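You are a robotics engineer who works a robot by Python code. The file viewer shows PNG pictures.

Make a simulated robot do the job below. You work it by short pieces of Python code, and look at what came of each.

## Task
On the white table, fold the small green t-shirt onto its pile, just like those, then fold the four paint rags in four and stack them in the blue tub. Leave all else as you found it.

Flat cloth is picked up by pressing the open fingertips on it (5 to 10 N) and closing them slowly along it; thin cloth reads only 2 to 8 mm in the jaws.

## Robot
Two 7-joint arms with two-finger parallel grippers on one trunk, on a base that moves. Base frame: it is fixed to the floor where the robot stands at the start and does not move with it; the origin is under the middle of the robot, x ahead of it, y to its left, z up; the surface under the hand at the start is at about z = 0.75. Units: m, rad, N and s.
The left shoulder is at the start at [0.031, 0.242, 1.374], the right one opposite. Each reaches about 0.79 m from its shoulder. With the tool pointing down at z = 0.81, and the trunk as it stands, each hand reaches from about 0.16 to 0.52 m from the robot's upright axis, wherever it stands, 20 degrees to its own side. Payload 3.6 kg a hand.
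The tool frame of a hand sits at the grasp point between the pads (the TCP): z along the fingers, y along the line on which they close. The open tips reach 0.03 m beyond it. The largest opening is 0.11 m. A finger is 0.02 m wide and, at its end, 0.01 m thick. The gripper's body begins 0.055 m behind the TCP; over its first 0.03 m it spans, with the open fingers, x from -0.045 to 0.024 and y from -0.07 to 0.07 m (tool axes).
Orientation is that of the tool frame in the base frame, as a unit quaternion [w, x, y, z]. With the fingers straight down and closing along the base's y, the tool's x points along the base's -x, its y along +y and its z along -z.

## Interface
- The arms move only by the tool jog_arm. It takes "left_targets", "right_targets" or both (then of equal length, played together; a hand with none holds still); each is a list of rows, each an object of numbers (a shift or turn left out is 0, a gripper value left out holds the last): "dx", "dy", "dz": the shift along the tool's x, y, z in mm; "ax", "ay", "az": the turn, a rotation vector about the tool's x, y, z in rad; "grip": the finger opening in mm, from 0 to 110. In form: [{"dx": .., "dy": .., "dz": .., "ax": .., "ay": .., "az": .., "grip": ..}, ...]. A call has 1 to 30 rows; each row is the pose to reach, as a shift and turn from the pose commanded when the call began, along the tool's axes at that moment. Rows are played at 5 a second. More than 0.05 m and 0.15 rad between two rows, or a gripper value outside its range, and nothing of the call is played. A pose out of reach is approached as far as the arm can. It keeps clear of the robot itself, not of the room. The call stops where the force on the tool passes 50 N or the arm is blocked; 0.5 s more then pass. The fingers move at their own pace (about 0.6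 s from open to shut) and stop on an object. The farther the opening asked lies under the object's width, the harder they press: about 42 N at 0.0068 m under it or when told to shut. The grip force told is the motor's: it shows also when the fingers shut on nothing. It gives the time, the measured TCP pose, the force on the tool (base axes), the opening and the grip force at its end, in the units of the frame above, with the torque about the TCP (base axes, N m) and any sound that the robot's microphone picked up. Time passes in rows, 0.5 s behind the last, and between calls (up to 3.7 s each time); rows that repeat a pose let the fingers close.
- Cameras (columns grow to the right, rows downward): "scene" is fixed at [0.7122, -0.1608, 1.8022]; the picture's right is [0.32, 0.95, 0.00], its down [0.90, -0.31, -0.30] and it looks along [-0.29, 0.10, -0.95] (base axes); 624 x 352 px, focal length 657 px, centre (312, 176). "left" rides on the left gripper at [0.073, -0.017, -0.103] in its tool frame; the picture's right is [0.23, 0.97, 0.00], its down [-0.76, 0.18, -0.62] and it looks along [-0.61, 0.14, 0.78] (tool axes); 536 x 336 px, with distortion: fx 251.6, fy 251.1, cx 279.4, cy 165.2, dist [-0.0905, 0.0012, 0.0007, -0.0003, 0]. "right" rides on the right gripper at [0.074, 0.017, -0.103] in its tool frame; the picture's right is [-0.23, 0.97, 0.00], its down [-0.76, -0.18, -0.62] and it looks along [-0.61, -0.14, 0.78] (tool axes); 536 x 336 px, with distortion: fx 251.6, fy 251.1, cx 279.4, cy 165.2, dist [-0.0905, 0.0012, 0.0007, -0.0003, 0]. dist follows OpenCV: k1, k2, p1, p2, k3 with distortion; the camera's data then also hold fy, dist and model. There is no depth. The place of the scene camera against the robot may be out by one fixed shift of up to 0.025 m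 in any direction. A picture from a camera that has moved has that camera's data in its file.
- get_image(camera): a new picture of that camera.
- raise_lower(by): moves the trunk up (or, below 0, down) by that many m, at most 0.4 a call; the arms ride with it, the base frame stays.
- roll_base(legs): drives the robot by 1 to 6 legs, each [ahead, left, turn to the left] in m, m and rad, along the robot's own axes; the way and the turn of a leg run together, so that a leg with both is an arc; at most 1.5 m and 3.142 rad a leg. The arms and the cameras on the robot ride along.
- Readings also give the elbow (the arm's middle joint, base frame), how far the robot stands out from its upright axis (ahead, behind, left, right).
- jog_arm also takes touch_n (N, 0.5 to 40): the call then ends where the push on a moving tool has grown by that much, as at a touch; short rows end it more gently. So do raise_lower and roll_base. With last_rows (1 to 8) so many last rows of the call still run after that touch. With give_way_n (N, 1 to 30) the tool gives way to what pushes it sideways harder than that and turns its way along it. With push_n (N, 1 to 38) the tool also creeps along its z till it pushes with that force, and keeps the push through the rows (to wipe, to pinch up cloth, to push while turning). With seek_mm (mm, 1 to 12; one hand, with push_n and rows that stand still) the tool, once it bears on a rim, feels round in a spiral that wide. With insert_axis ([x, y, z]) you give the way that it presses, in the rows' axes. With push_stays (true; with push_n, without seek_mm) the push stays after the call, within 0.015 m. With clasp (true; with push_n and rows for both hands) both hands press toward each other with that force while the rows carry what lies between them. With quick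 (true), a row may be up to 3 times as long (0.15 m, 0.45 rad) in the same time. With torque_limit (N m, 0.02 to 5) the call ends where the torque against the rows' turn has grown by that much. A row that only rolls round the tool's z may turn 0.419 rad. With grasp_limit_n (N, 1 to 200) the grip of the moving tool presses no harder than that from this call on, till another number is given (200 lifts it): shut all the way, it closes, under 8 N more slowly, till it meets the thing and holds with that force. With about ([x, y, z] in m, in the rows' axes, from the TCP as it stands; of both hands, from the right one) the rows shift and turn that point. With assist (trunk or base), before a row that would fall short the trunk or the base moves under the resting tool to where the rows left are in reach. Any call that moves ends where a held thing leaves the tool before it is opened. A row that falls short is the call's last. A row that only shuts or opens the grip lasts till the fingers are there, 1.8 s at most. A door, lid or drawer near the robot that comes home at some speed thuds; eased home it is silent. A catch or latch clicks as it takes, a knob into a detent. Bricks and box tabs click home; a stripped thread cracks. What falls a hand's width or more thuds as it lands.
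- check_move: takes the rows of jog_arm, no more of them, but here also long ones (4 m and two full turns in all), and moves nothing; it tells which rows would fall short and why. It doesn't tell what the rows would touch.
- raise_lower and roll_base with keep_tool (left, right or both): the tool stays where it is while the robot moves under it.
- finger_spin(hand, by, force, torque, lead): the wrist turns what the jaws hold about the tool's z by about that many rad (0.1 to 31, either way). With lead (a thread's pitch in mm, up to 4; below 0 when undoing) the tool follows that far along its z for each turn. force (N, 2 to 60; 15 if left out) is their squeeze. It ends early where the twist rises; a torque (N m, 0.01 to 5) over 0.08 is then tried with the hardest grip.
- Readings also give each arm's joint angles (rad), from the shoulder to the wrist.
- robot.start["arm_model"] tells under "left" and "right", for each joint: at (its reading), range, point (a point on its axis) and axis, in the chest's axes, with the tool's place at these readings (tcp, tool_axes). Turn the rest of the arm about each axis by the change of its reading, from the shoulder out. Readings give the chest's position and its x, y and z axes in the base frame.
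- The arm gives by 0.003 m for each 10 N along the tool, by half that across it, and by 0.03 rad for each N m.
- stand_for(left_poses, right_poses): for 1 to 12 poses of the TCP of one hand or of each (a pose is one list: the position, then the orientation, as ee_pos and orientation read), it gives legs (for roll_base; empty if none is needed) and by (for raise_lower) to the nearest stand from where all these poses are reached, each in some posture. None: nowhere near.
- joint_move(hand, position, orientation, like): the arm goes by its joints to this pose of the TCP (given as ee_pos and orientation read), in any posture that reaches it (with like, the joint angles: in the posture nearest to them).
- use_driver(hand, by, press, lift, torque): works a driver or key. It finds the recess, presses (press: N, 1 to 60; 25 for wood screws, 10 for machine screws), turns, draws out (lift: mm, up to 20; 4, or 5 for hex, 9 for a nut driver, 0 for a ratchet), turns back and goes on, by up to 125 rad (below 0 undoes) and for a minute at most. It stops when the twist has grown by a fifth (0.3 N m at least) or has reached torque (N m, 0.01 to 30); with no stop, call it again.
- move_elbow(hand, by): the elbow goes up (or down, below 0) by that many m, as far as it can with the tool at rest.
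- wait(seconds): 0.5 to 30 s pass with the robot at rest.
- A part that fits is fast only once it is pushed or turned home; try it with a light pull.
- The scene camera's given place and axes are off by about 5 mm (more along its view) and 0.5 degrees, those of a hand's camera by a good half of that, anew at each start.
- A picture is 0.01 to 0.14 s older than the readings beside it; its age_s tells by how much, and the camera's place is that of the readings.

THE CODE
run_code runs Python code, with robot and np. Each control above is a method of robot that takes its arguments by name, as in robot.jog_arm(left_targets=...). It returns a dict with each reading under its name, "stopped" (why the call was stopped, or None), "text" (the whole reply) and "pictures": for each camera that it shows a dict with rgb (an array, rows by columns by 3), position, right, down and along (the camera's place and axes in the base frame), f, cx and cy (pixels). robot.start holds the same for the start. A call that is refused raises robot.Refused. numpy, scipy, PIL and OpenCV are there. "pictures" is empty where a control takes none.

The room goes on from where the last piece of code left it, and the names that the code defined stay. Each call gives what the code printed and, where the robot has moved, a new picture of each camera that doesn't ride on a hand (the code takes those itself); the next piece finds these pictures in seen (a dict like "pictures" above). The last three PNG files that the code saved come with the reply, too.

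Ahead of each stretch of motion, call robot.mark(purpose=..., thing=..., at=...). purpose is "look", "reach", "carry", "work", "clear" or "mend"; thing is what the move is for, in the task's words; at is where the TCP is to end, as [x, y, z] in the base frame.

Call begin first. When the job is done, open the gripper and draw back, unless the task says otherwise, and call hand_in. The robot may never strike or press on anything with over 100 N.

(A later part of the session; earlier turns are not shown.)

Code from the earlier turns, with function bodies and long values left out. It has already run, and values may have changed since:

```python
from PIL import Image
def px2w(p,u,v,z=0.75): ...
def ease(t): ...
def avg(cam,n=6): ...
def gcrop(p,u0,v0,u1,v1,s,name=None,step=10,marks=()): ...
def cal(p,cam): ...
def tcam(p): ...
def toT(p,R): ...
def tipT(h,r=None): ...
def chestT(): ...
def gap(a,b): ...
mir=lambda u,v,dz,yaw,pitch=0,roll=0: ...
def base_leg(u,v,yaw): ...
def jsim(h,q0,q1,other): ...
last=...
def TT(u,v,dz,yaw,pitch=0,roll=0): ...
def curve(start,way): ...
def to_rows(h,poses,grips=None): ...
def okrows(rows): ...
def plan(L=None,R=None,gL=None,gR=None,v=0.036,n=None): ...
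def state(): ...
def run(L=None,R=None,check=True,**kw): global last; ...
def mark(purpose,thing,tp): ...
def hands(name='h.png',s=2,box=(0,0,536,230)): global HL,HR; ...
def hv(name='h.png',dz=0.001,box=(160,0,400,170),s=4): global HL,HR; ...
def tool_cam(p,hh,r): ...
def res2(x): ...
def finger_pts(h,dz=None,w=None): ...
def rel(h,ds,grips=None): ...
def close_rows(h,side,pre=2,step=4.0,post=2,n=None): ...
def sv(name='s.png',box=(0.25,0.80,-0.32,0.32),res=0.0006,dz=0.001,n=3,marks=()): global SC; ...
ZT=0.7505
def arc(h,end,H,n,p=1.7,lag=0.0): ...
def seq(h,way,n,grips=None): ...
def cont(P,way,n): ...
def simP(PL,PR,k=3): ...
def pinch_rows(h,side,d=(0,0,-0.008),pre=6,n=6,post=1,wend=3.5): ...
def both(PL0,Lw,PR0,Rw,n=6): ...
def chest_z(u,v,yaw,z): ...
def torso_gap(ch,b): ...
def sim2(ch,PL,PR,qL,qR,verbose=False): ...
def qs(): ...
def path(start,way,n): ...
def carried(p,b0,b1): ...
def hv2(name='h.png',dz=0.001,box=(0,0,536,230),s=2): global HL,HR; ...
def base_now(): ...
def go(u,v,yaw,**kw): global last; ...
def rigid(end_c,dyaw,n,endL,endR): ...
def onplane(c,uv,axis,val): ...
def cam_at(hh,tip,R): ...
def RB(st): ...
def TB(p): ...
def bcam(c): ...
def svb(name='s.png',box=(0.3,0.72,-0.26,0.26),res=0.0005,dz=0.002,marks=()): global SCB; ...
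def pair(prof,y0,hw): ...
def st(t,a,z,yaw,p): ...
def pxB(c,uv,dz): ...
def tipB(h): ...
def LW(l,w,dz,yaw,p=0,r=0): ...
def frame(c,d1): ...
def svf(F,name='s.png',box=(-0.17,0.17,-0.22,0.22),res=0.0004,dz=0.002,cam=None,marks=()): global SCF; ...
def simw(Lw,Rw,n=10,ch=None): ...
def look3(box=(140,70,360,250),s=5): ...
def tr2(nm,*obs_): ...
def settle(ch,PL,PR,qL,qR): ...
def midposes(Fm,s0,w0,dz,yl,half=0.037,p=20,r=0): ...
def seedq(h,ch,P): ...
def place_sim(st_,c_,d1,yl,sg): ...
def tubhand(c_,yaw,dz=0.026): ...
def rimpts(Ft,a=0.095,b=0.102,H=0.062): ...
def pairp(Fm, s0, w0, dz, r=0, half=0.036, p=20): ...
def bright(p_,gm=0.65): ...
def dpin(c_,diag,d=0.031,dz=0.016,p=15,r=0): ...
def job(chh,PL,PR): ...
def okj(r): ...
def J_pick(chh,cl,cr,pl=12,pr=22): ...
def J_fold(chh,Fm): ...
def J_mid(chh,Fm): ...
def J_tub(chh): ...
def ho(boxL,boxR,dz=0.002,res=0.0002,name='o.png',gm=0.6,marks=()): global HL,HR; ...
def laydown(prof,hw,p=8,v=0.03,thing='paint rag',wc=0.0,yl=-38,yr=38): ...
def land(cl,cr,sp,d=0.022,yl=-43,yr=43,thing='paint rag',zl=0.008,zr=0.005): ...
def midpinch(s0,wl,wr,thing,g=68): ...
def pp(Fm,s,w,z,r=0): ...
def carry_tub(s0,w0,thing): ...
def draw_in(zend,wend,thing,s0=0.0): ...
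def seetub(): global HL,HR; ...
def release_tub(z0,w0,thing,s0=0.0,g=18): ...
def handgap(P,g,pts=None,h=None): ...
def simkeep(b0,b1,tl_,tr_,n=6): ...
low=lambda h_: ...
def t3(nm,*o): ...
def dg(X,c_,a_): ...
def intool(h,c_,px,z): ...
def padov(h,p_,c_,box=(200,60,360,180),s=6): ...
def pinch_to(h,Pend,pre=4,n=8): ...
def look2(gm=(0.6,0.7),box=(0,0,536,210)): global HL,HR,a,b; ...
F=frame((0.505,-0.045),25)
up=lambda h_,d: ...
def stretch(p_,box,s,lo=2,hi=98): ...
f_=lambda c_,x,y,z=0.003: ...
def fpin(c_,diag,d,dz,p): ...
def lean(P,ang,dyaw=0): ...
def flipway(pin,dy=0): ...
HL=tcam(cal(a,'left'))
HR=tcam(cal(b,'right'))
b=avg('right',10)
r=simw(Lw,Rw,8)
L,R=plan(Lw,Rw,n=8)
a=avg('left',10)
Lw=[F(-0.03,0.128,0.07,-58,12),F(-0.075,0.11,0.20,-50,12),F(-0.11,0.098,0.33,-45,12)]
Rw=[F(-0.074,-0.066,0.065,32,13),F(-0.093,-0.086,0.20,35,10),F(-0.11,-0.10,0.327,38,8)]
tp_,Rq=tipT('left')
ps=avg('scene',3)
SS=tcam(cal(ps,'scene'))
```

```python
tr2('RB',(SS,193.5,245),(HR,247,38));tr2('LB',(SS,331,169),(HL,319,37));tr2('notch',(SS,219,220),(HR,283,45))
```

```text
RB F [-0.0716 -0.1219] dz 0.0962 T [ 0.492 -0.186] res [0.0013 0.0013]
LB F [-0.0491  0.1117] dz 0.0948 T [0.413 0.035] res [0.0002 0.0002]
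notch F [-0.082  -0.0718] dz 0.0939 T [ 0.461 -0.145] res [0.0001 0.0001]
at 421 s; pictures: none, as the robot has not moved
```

```python
laydown([(-0.132,0.275),(-0.128,0.234),(-0.06,0.226),(0.0,0.205),(0.04,0.165),(0.052,0.125)],0.099,thing='brown paint rag',yl=-45,wc=-0.005)
svf(F,cam=tcam(cal(bright(avg('scene',6),0.7),'scene')),box=(-0.15,0.15,-0.2,0.22)); look2((0.7,0.8))
```

```text
{'e': 0.0, 'gap': 0.088, 'vmax': 0.444, 'tg': 0.015, 'zmin': 1.04, 'lim': 0.165, 'umax': 0.66}
t=423.7 stop None []
  left tip [0.5132 0.0627 0.8753] dz 0.1248 F [ 0.5 -0.  -0.4] w 2.6 q [ 1.96  0.32 -1.81  1.94  1.99 -1.61  2.12] elb [0.56 0.34 1.16]
  right tip [ 0.5963 -0.1173  0.8729] dz 0.1224 F [-0.3 -0.2  0.1] w 2.9 q [ 1.5   0.39 -1.17  1.36  2.01 -2.05  0.12] elb [ 0.32 -0.26  1.04]
at 424 s; pictures: scene, s.png, h.png
```

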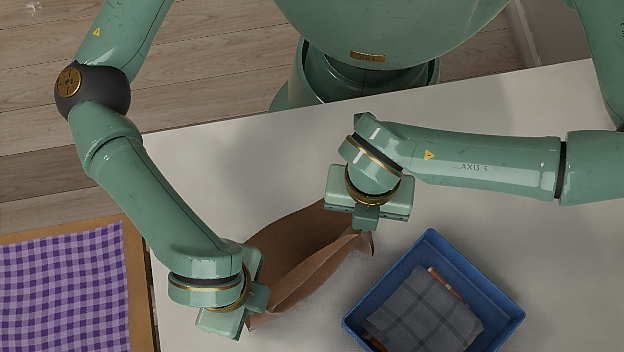

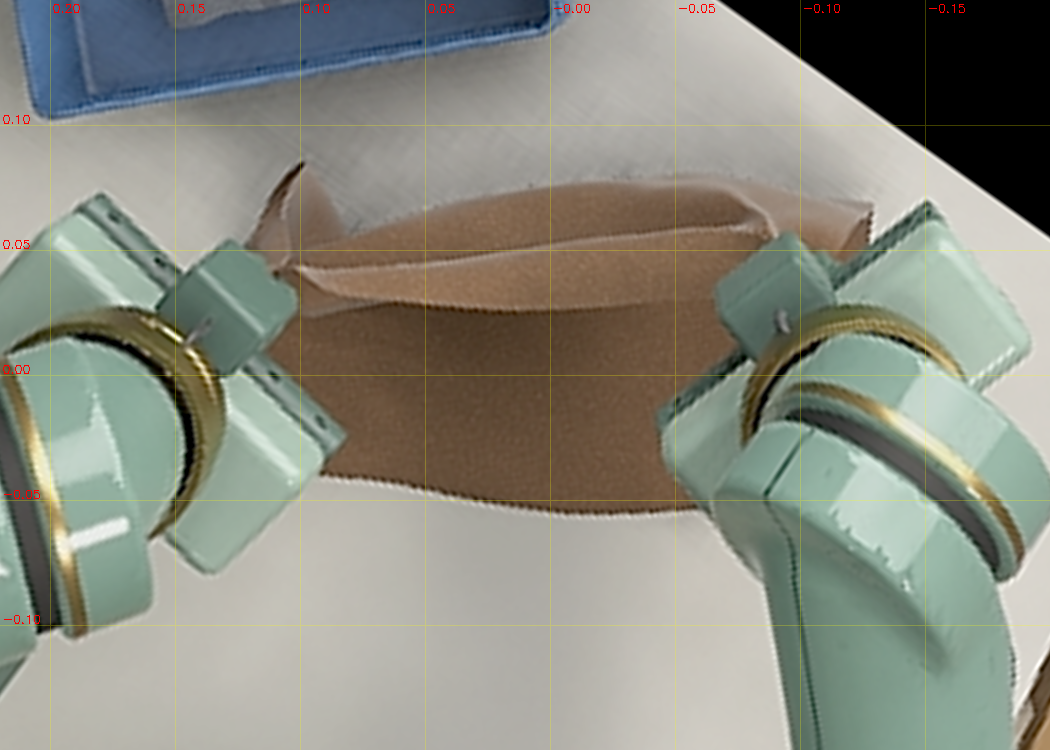

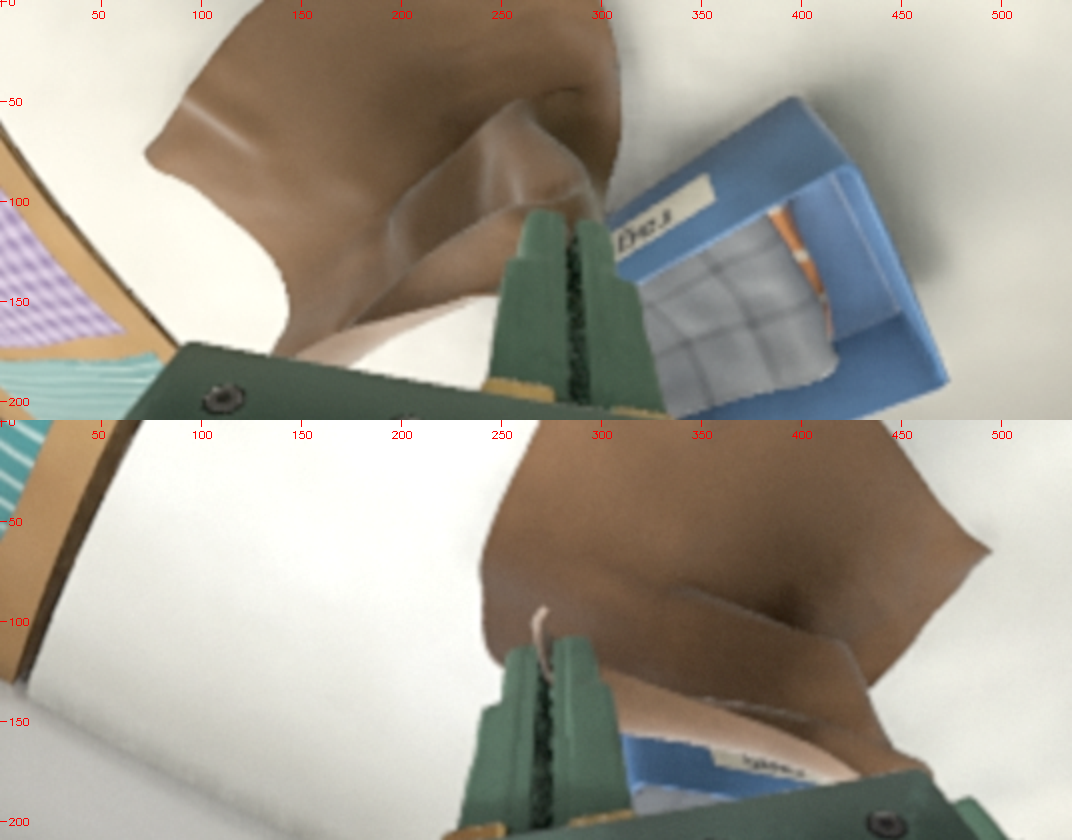

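```python
print('LB',f_(HR,494,65,0.002),'RB',f_(HL,71,76,0.002),'near',f_(HL,90,50,0.002),f_(HL,131,0,0.002),'side R',f_(HL,130,120,0.002),f_(HR,268,2,0.002),'side L',f_(HR,435,132,0.002),f_(HL,303,2,0.002))
a=avg('left',10);b=avg('right',10)
Image.fromarray(np.hstack([stretch(a,(55,10,175,140),5,2,95),stretch(b,(390,10,510,140),5,2,95)])).save('a.png')
```

```text
LB [-0.0379  0.1165] RB [-0.0492 -0.1219] near [-0.0518 -0.0736] [-0.0551  0.0026] side R [ 0.0289 -0.1146] [ 0.0173 -0.1255] side L [0.0609 0.1278] [0.0296 0.1281]
at 424 s; pictures: a.png
```

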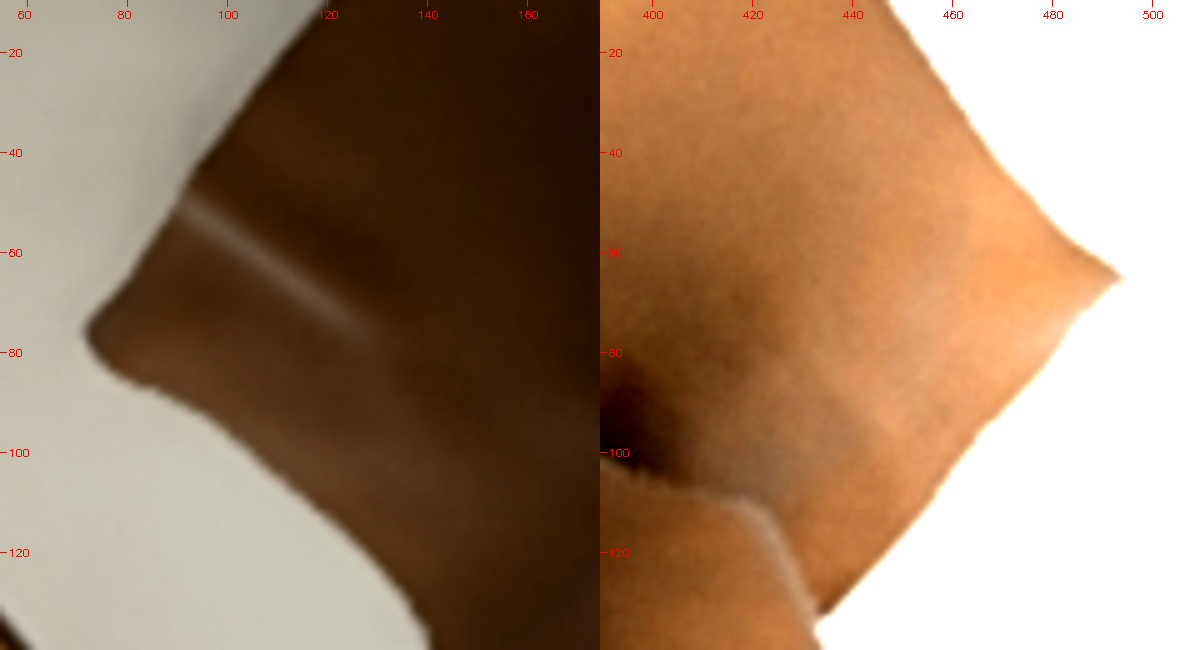

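```python
F=frame(F(0,0.0,0)[0][:2],23.5)
laydown([(0.048,0.092),(0.025,0.06),(-0.008,0.036)],0.10,v=0.024,thing='brown paint rag',yl=-48,yr=42,wc=0.002)
svf(F,cam=tcam(cal(bright(avg('scene',8),0.7),'scene')),box=(-0.11,0.14,-0.2,0.2)); look2((0.65,0.75),(60,0,476,200))
```

```text
{'e': 0.0, 'gap': 0.09, 'vmax': 0.444, 'tg': 0.115, 'zmin': 0.923, 'lim': 0.551, 'umax': 0.66}
t=425.4 stop None []
  left tip [0.4568 0.0446 0.7868] dz 0.0363 F [ 0.6 -0.5 -0.6] w 2.6 q [ 1.74  0.19 -1.89  1.95  1.71 -1.55  2.22] elb [0.55 0.3  1.09]
  right tip [ 0.5372 -0.1386  0.7827] dz 0.0322 F [ 0.2  0.1 -0.4] w 2.9 q [ 1.26  0.57 -1.16  1.58  1.81 -1.89  0.  ] elb [ 0.26 -0.29  0.98]
at 425 s; pictures: scene, s.png, h.png
```

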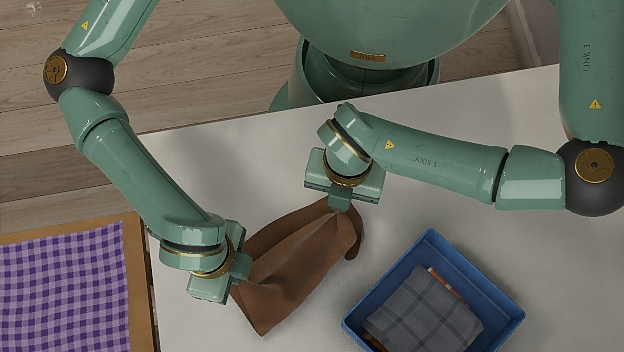

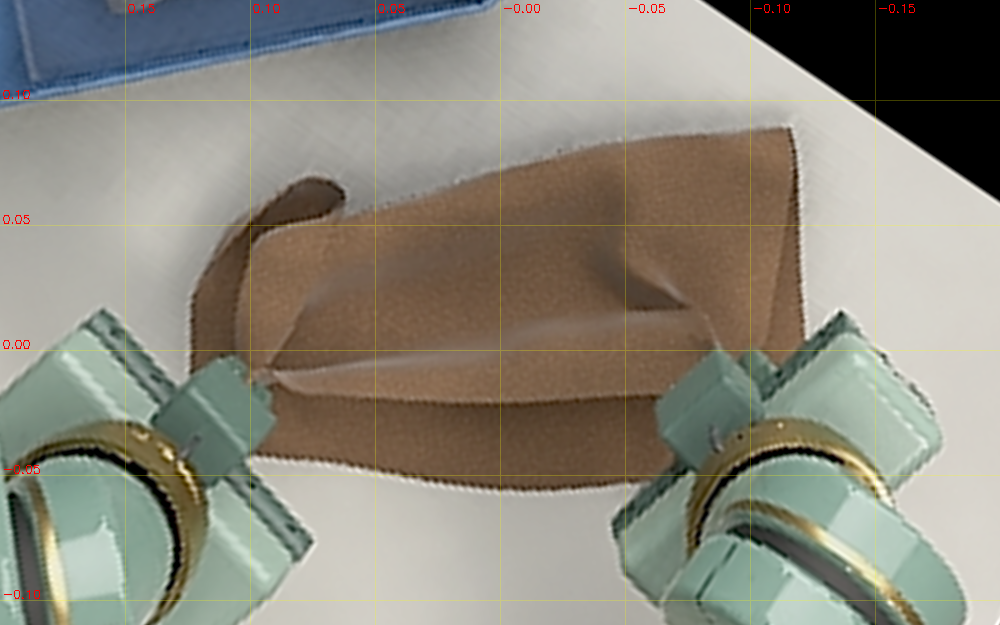

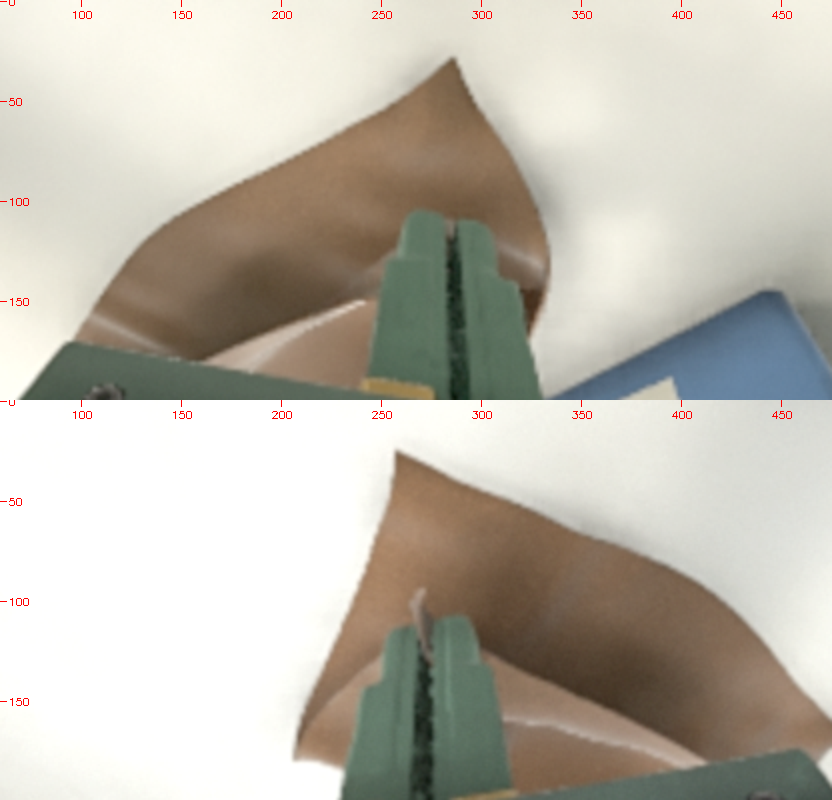

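```python
cl=F.inv(px2w(HL,286,28,ZT+0.003));cr=F.inv(px2w(HR,257,25,ZT+0.003));print(cl,cr)
fl=lambda ds,dw,z,p=30:F(cl[0]+0.036+ds,0.101+dw,z,-48,p);fr=lambda ds,dw,z:F(cr[0]+0.022+ds,-0.099-dw,z,43,10)
PL=path(tipT('left'),[fl(0,0,0.022,22),fl(0,0,0.013)],4);PR=path(tipT('right'),[fr(0.004,0,0.016),fr(0,0,0.005)],4);G=[None]*4
for ds,dw,z,g in((0,0,0,12),(0,0.002,0,22),(-0.001,0.004,0.001,32),(-0.002,0.006,0.012,32),(-0.002,0.008,0.04,36),(0.0,0.008,0.075,45)):
    PR.append(fr(ds,dw,0.005+z));G.append(g)
PL+=[fl(0,0,0.013),fl(-0.003,0.004,0.013),fl(-0.012,0.015,0.015),fl(-0.024,0.028,0.025,27),fl(-0.03,0.033,0.05,22),fl(-0.03,0.033,0.085,15)]
r=sim2(chestT(),PL,PR,*qs())[0];print(r)
if r['e']<0.003:
    mark('work','brown paint rag',PL[3]);run(to_rows('left',PL,G),to_rows('right',PR,G))
    svf(F,cam=tcam(cal(bright(avg('scene',8),0.7),'scene')),box=(-0.11,0.14,-0.2,0.2)); look2((0.65,0.75),(60,0,476,200))
```

```text
[-0.04268428  0.12879622] [-0.04474141 -0.1316126 ]
{'e': 0.0, 'gap': 0.105, 'vmax': 0.444, 'tg': 0.038, 'zmin': 0.87, 'lim': 0.292, 'umax': 0.613}
t=432.7 stop None []
  left tip [0.4184 0.0638 0.8365] dz 0.0860 F [ 0.6  0.1 -0.5] w 45.1 q [ 1.87  0.16 -1.86  2.21  1.74 -1.69  2.53] elb [0.55 0.29 1.13]
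  right tip [ 0.5266 -0.1528  0.8311] dz 0.0806 F [ 0.  -0.3 -0.5] w 44.8 q [ 1.32  0.65 -1.11  1.66  1.96 -1.97  0.04] elb [ 0.25 -0.31  1.01]
at 433 s; pictures: scene, s.png, h.png
```

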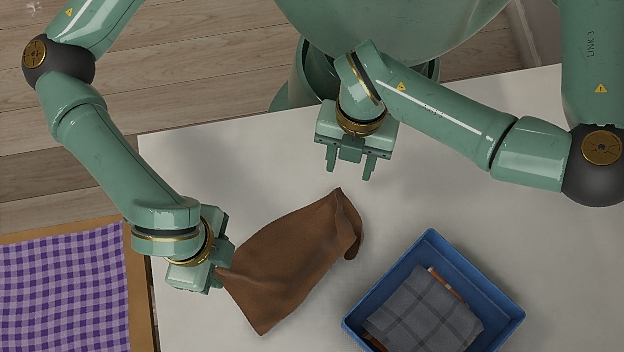

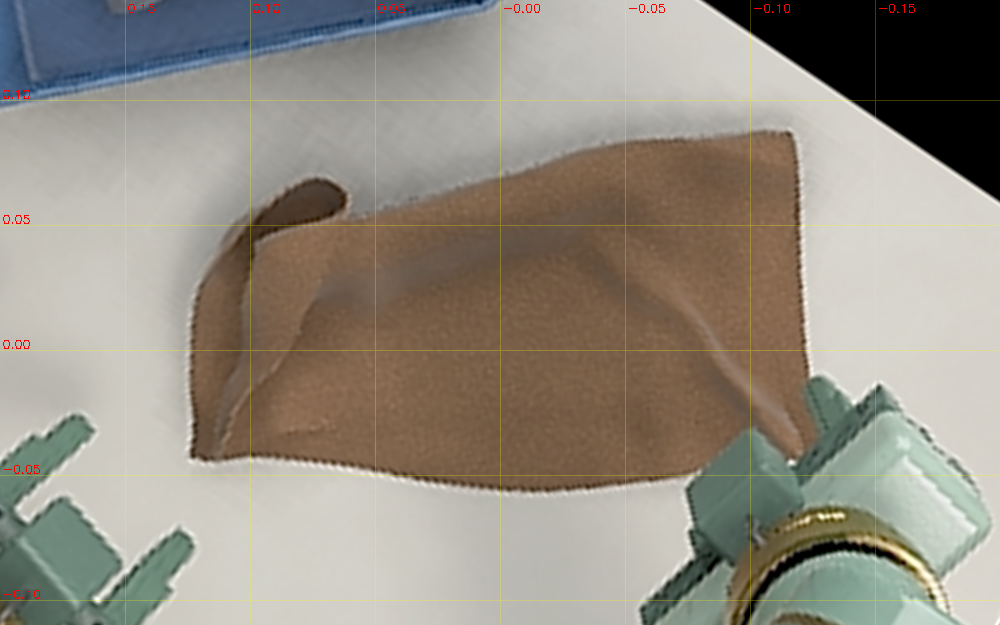

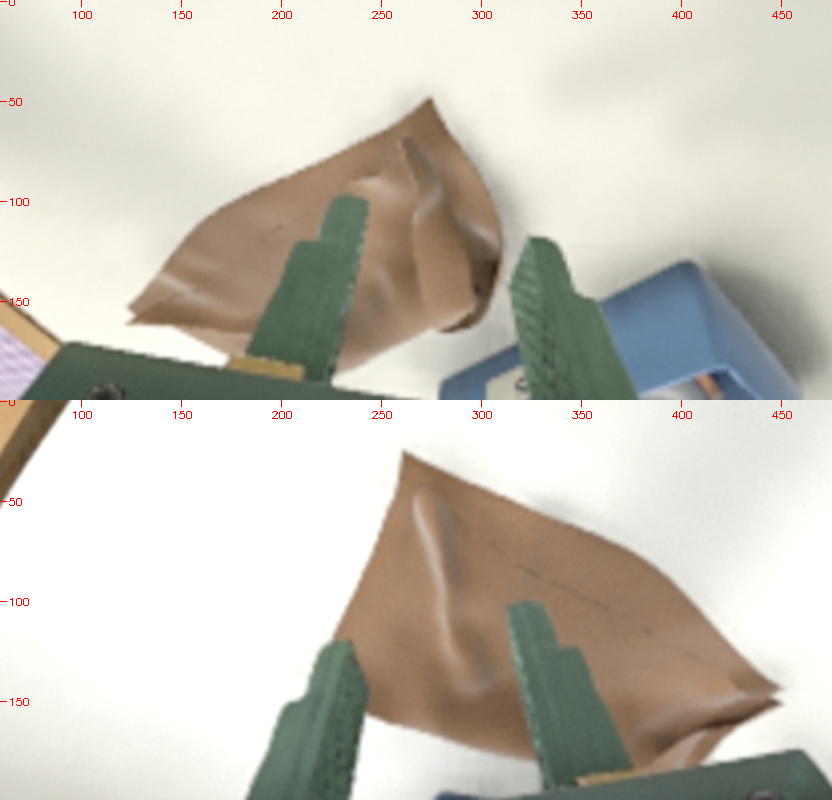

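```python
ps=avg('scene',16);a=avg('left',12);b=avg('right',12);SS=tcam(cal(ps,'scene'));HL=tcam(cal(a,'left'));HR=tcam(cal(b,'right'))
Image.fromarray(stretch(ps,(285,178,385,288),10)).save('s.png')
Image.fromarray(stretch(a,(215,40,330,195),7,2,98)).save('a.png');Image.fromarray(stretch(b,(340,110,465,195),9)).save('b.png')
```

```text
at 433 s; pictures: s.png, a.png, b.png
```

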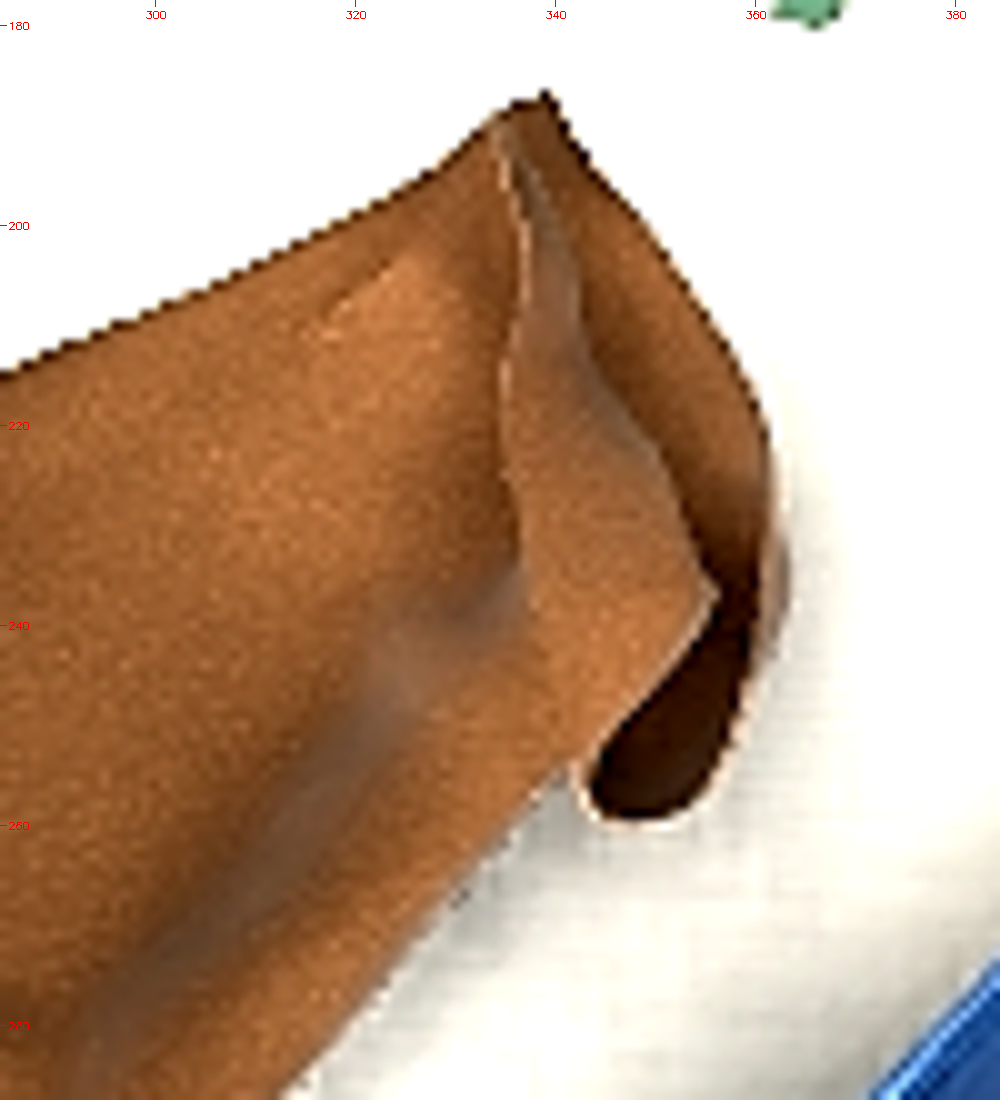

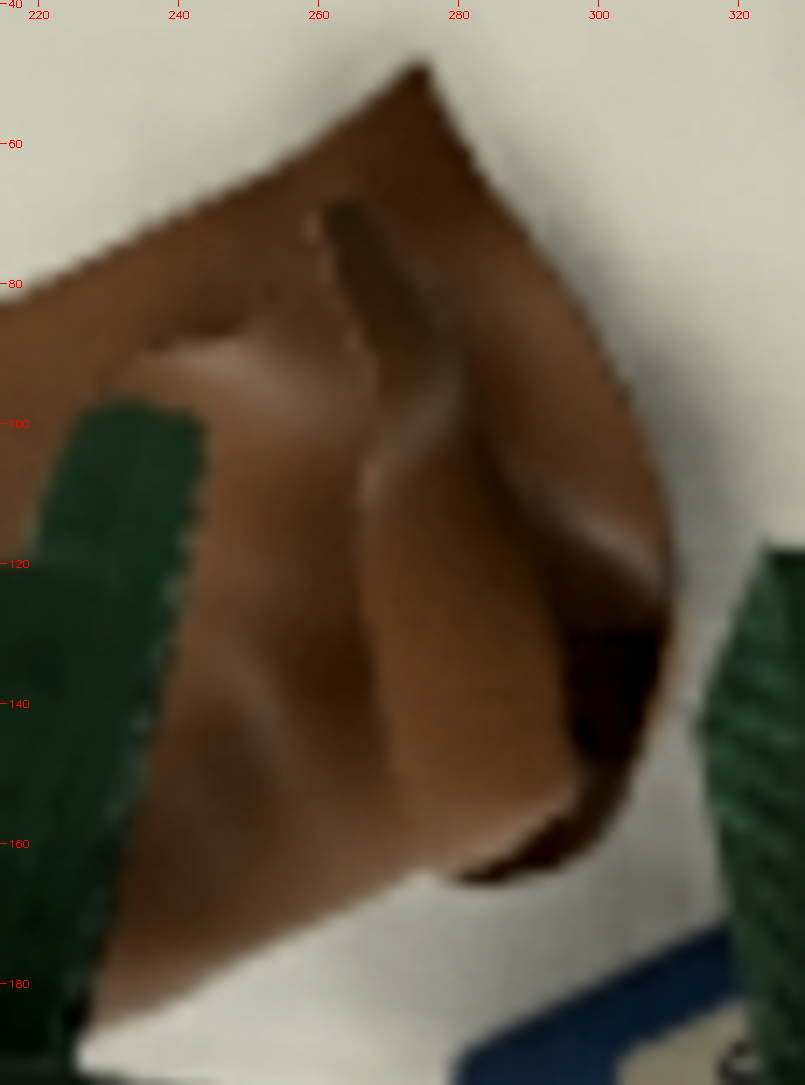

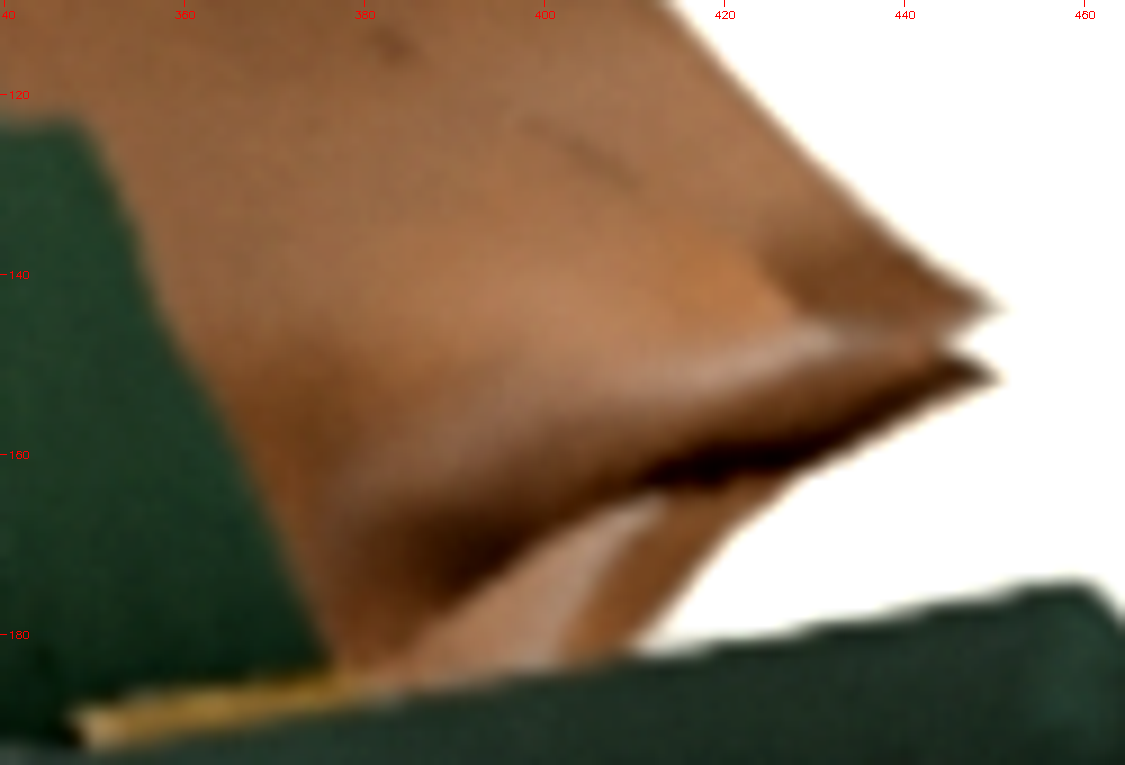

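```python
tr2('top corner',(SS,334,189),(HL,259,69),(HR,450,151));tr2('top corner',(SS,334,189),(HL,259,69));tr2('bottom corner',(SS,339,187),(HL,275,48))
tr2('edge kink',(SS,335,215),(HL,266,110));tr2('outer',(SS,356,237),(HL,296,153));tr2('loop',(SS,346,259),(HL,283,166));tr2('neck',(SS,342,253),(HL,275,164));tr2('edge',(SS,337,238),(HL,272,152));tr2('bulge',(SS,324,243),(HL,250,138));tr2('fold',(SS,312,288),(HL,226,188))
```

```text
top corner F [-0.0402  0.1119] dz 0.0137 T [0.424 0.042] res [0.0013 0.0008 0.0018]
top corner F [-0.0412  0.1122] dz 0.0136 T [0.423 0.041] res [0.0005 0.0005]
bottom corner F [-0.0424  0.1258] dz -0.0045 T [0.416 0.053] res [0.0021 0.0021]
edge kink F [-0.0038  0.0891] dz 0.0126 T [0.466 0.035] res [0.0011 0.0011]
outer F [0.0469 0.0919] dz 0.0309 T [0.511 0.058] res [0.0004 0.0004]
loop F [0.0663 0.0605] dz 0.0227 T [0.542 0.037] res [0.0005 0.0005]
neck F [0.0548 0.0594] dz 0.027 T [0.532 0.031] res [0.0006 0.0006]
edge F [0.0328 0.0685] dz 0.0289 T [0.508 0.031] res [0.0023 0.0023]
bulge F [0.0224 0.0475] dz 0.0074 T [0.507 0.007] res [0.0006 0.0006]
fold F [ 0.0668 -0.0166] dz 0.0295 T [ 0.573 -0.034] res [0.0098 0.0098]
at 433 s; pictures: none, as the robot has not moved
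```

```python
Lw=[F(0.02,0.06,0.065,-85,10),F(0.034,0.038,0.04,-90,8),F(0.034,0.038,0.015,-90,8)]
Rw=[F(-0.012,-0.092,0.03,20,18),F(-0.01,-0.09,0.0035,20,18)]
PL1=[curve(tipT('left'),Lw)[0](ease((i+1)/9)) for i in range(9)];PR1=[curve(tipT('right'),Rw)[0](ease((i+1)/9)) for i in range(9)]
PL2=[F(0.034,w,z,-90,p_) for w,z,p_ in((0.05,0.0145,8),(0.065,0.014,8),(0.08,0.013,8),(0.095,0.012,8),(0.11,0.010,8),(0.125,0.009,8),(0.14,0.009,8),(0.153,0.014,8),(0.158,0.035,8),(0.15,0.065,8))]
PL=PL1+PL2;PR=PR1+[PR1[-1]]*8+[F(-0.011,-0.09,0.015,20,18),F(-0.014,-0.085,0.04,17,18)]
r=sim2(chestT(),PL,PR,*qs())[0];print(r,min(handgap(p_,24,h='left') for p_ in PL))
if r['e']<0.003 and r['gap']>0.015:
    mark('mend','brown paint rag',PL[-3]);run(to_rows('left',PL,[24]*len(PL)),to_rows('right',PR,[10]*len(PR)))
    svf(F,cam=tcam(cal(bright(avg('scene',8),0.7),'scene')),box=(-0.11,0.14,-0.2,0.2)); look2((0.65,0.75),(60,0,476,200))
```

```text
{'e': 0.0, 'gap': 0.058, 'vmax': 0.467, 'tg': 0.056, 'zmin': 0.893, 'lim': 0.312, 'umax': 0.624} 0.027
t=437.1 stop None []
  left tip [0.4757 0.1067 0.8151] dz 0.0646 F [ 0.8 -0.1 -0.4] w 24.0 q [ 1.7   0.5  -1.76  2.16  1.73 -1.59  1.37] elb [0.56 0.4  1.08]
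  right tip [ 0.5262 -0.1281  0.7904] dz 0.0399 F [ 0.1 -0.2 -0.5] w 9.9 q [ 1.15  0.69 -1.09  1.8   1.66 -1.68  0.4 ] elb [ 0.22 -0.31  0.97]
at 437 s; pictures: scene, s.png, h.png
```

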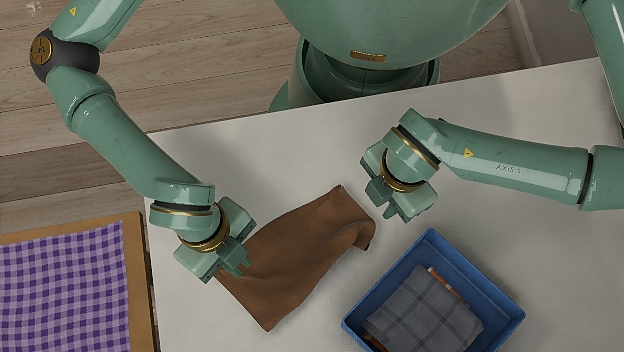

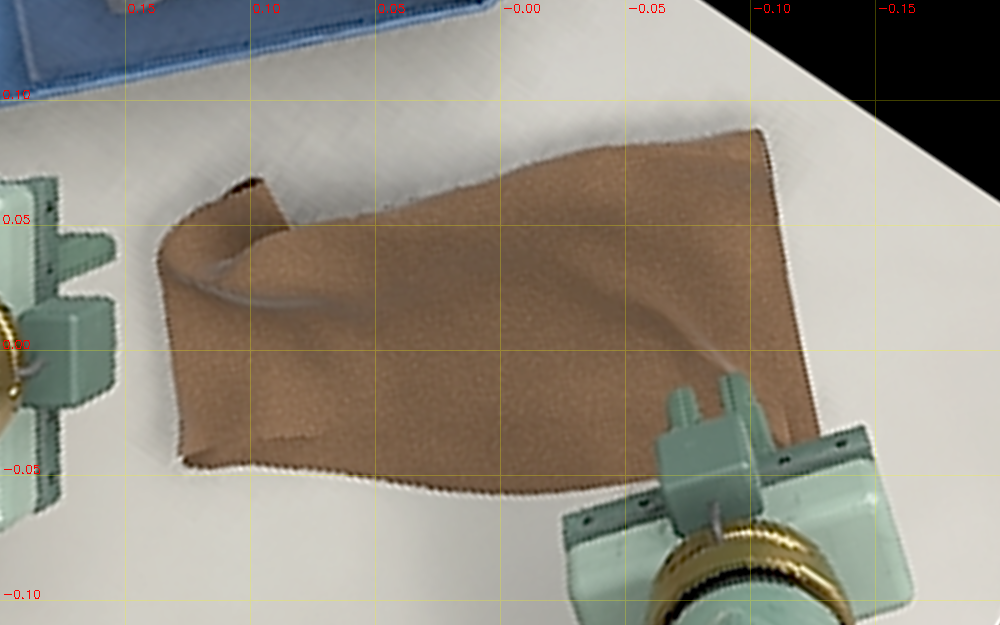

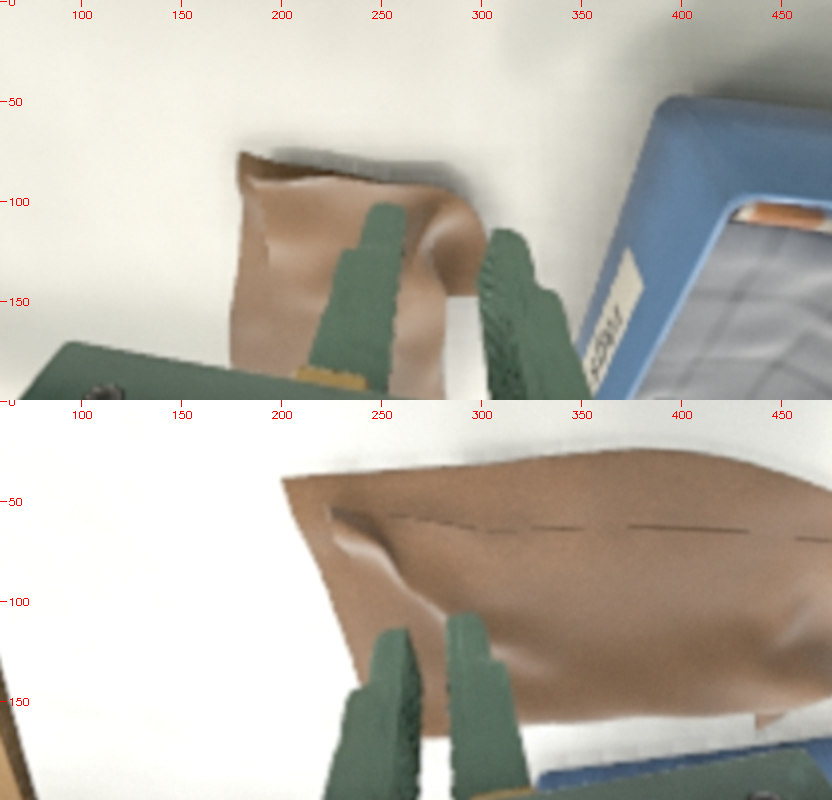

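```python
ps=avg('scene',16);a=avg('left',12);b=avg('right',12);SS=tcam(cal(ps,'scene'));HL=tcam(cal(a,'left'));HR=tcam(cal(b,'right'))
Image.fromarray(stretch(ps,(300,178,390,278),10)).save('s.png')
Image.fromarray(stretch(a,(165,65,315,200),7,2,98)).save('a.png');Image.fromarray(stretch(b,(400,80,536,185),8)).save('b.png')
```

```text
at 437 s; pictures: s.png, a.png, b.png
```

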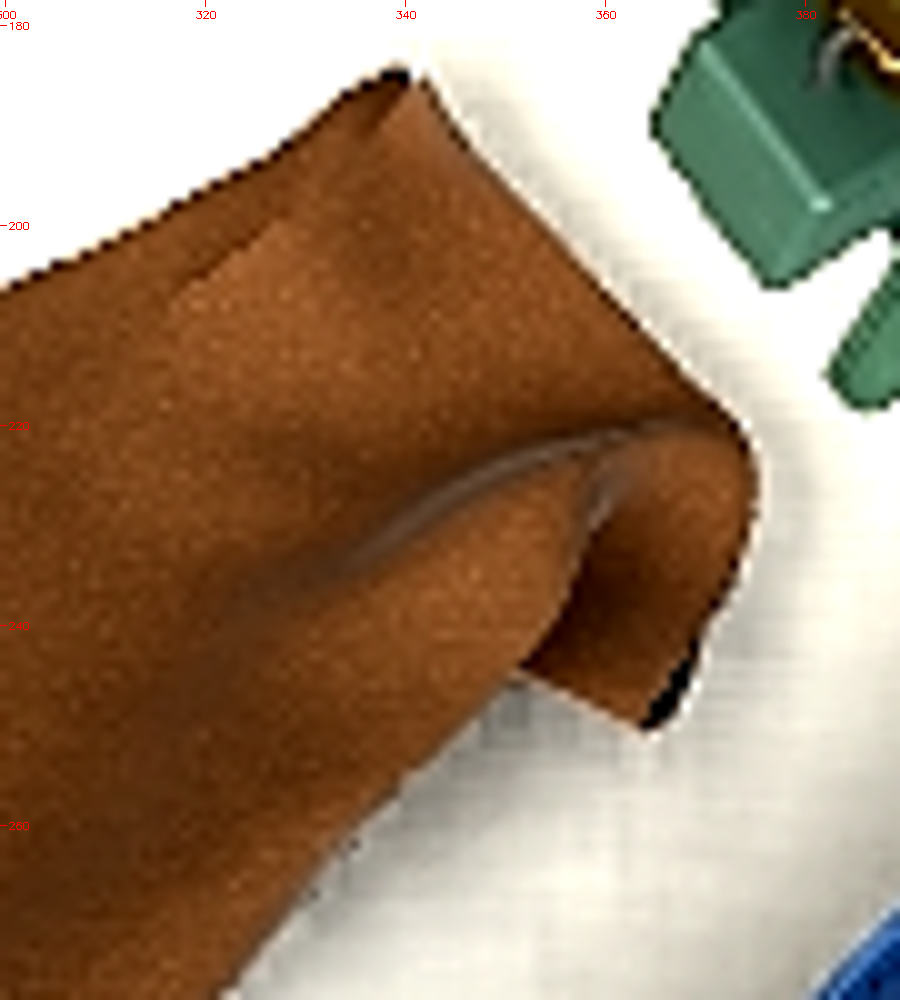

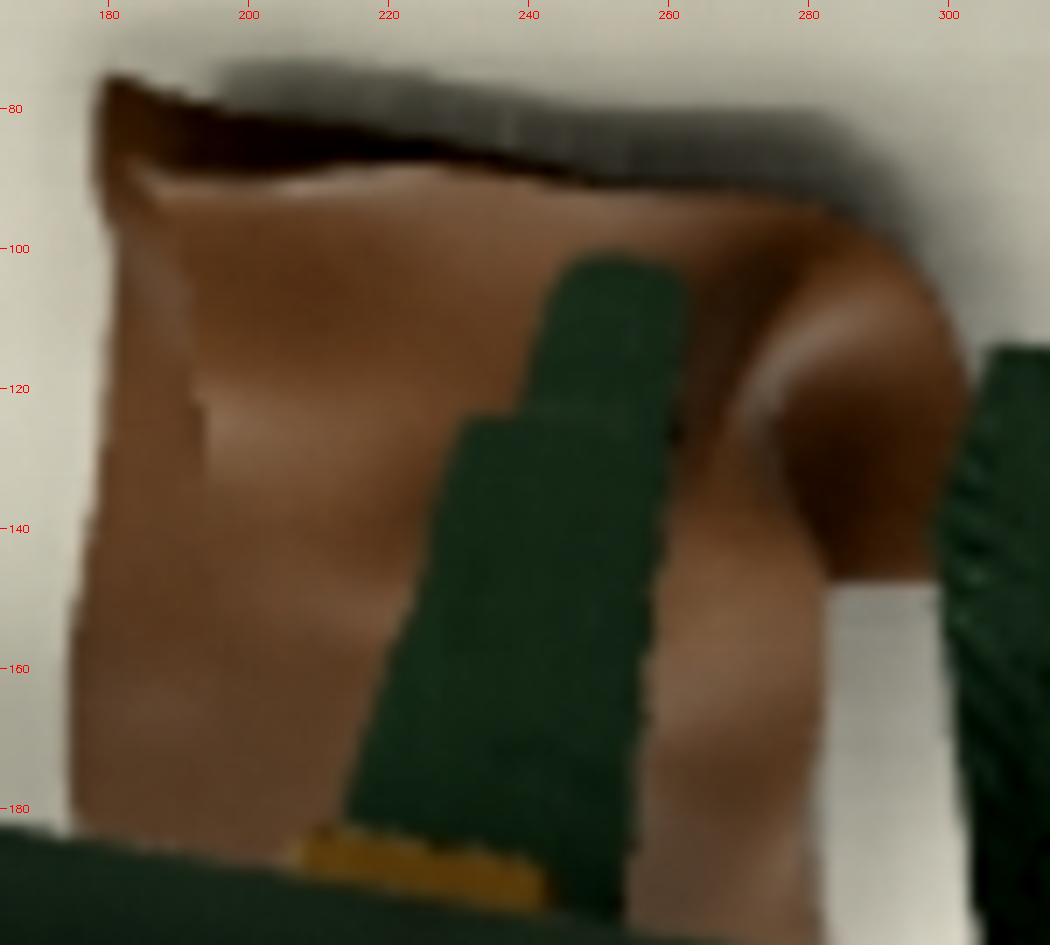

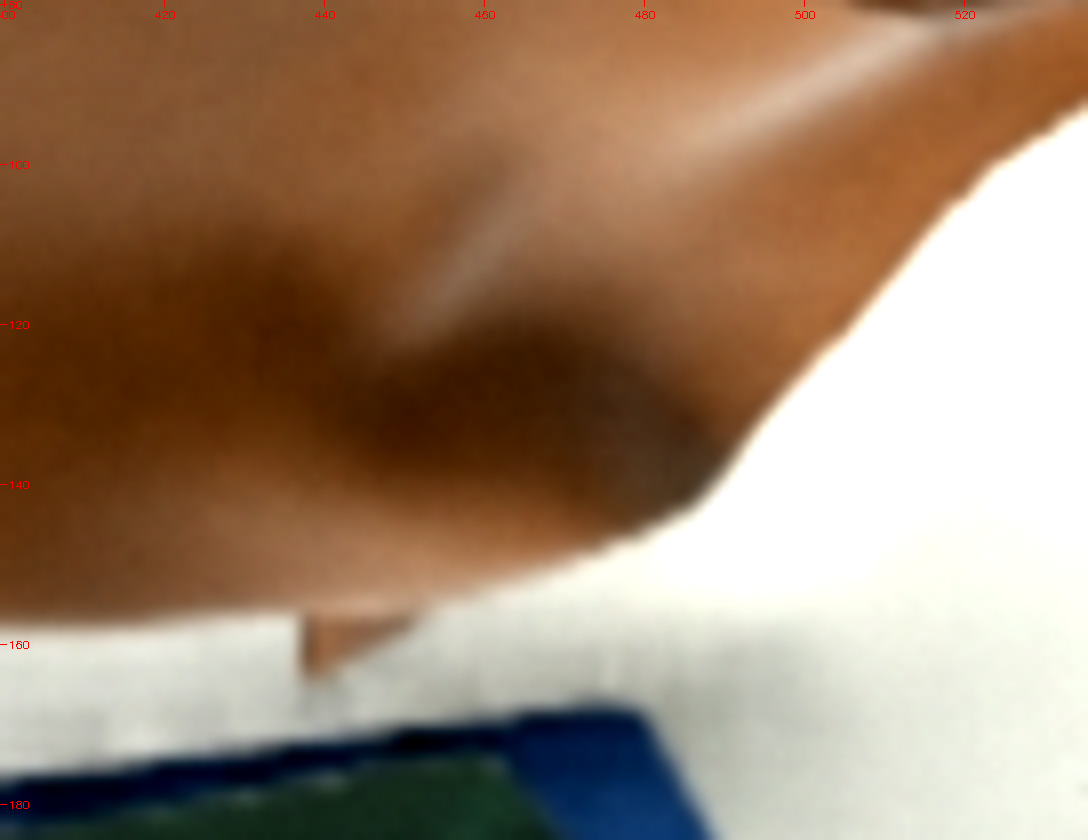

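```python
import inspect
state()
look2()
svf(F,cam=tcam(cal(bright(avg('scene',4)),'scene')),box=(-0.14,0.16,-0.2,0.22),res=0.0004)
Image.fromarray(avg('scene',3)['rgb']).resize((1248,704),Image.BICUBIC).save('full.png')
```

```text
left tip [0.4757 0.1067 0.8151] dz 0.0646 F [ 0.8 -0.1 -0.4] w 24.0 q [ 1.7   0.5  -1.76  2.16  1.73 -1.59  1.37] elb [0.56 0.4  1.08]
  right tip [ 0.5262 -0.1281  0.7904] dz 0.0399 F [ 0.1 -0.2 -0.5] w 9.9 q [ 1.15  0.69 -1.09  1.8   1.66 -1.68  0.4 ] elb [ 0.22 -0.31  0.97]
at 437 s; pictures: h.png, s.png, full.png
```

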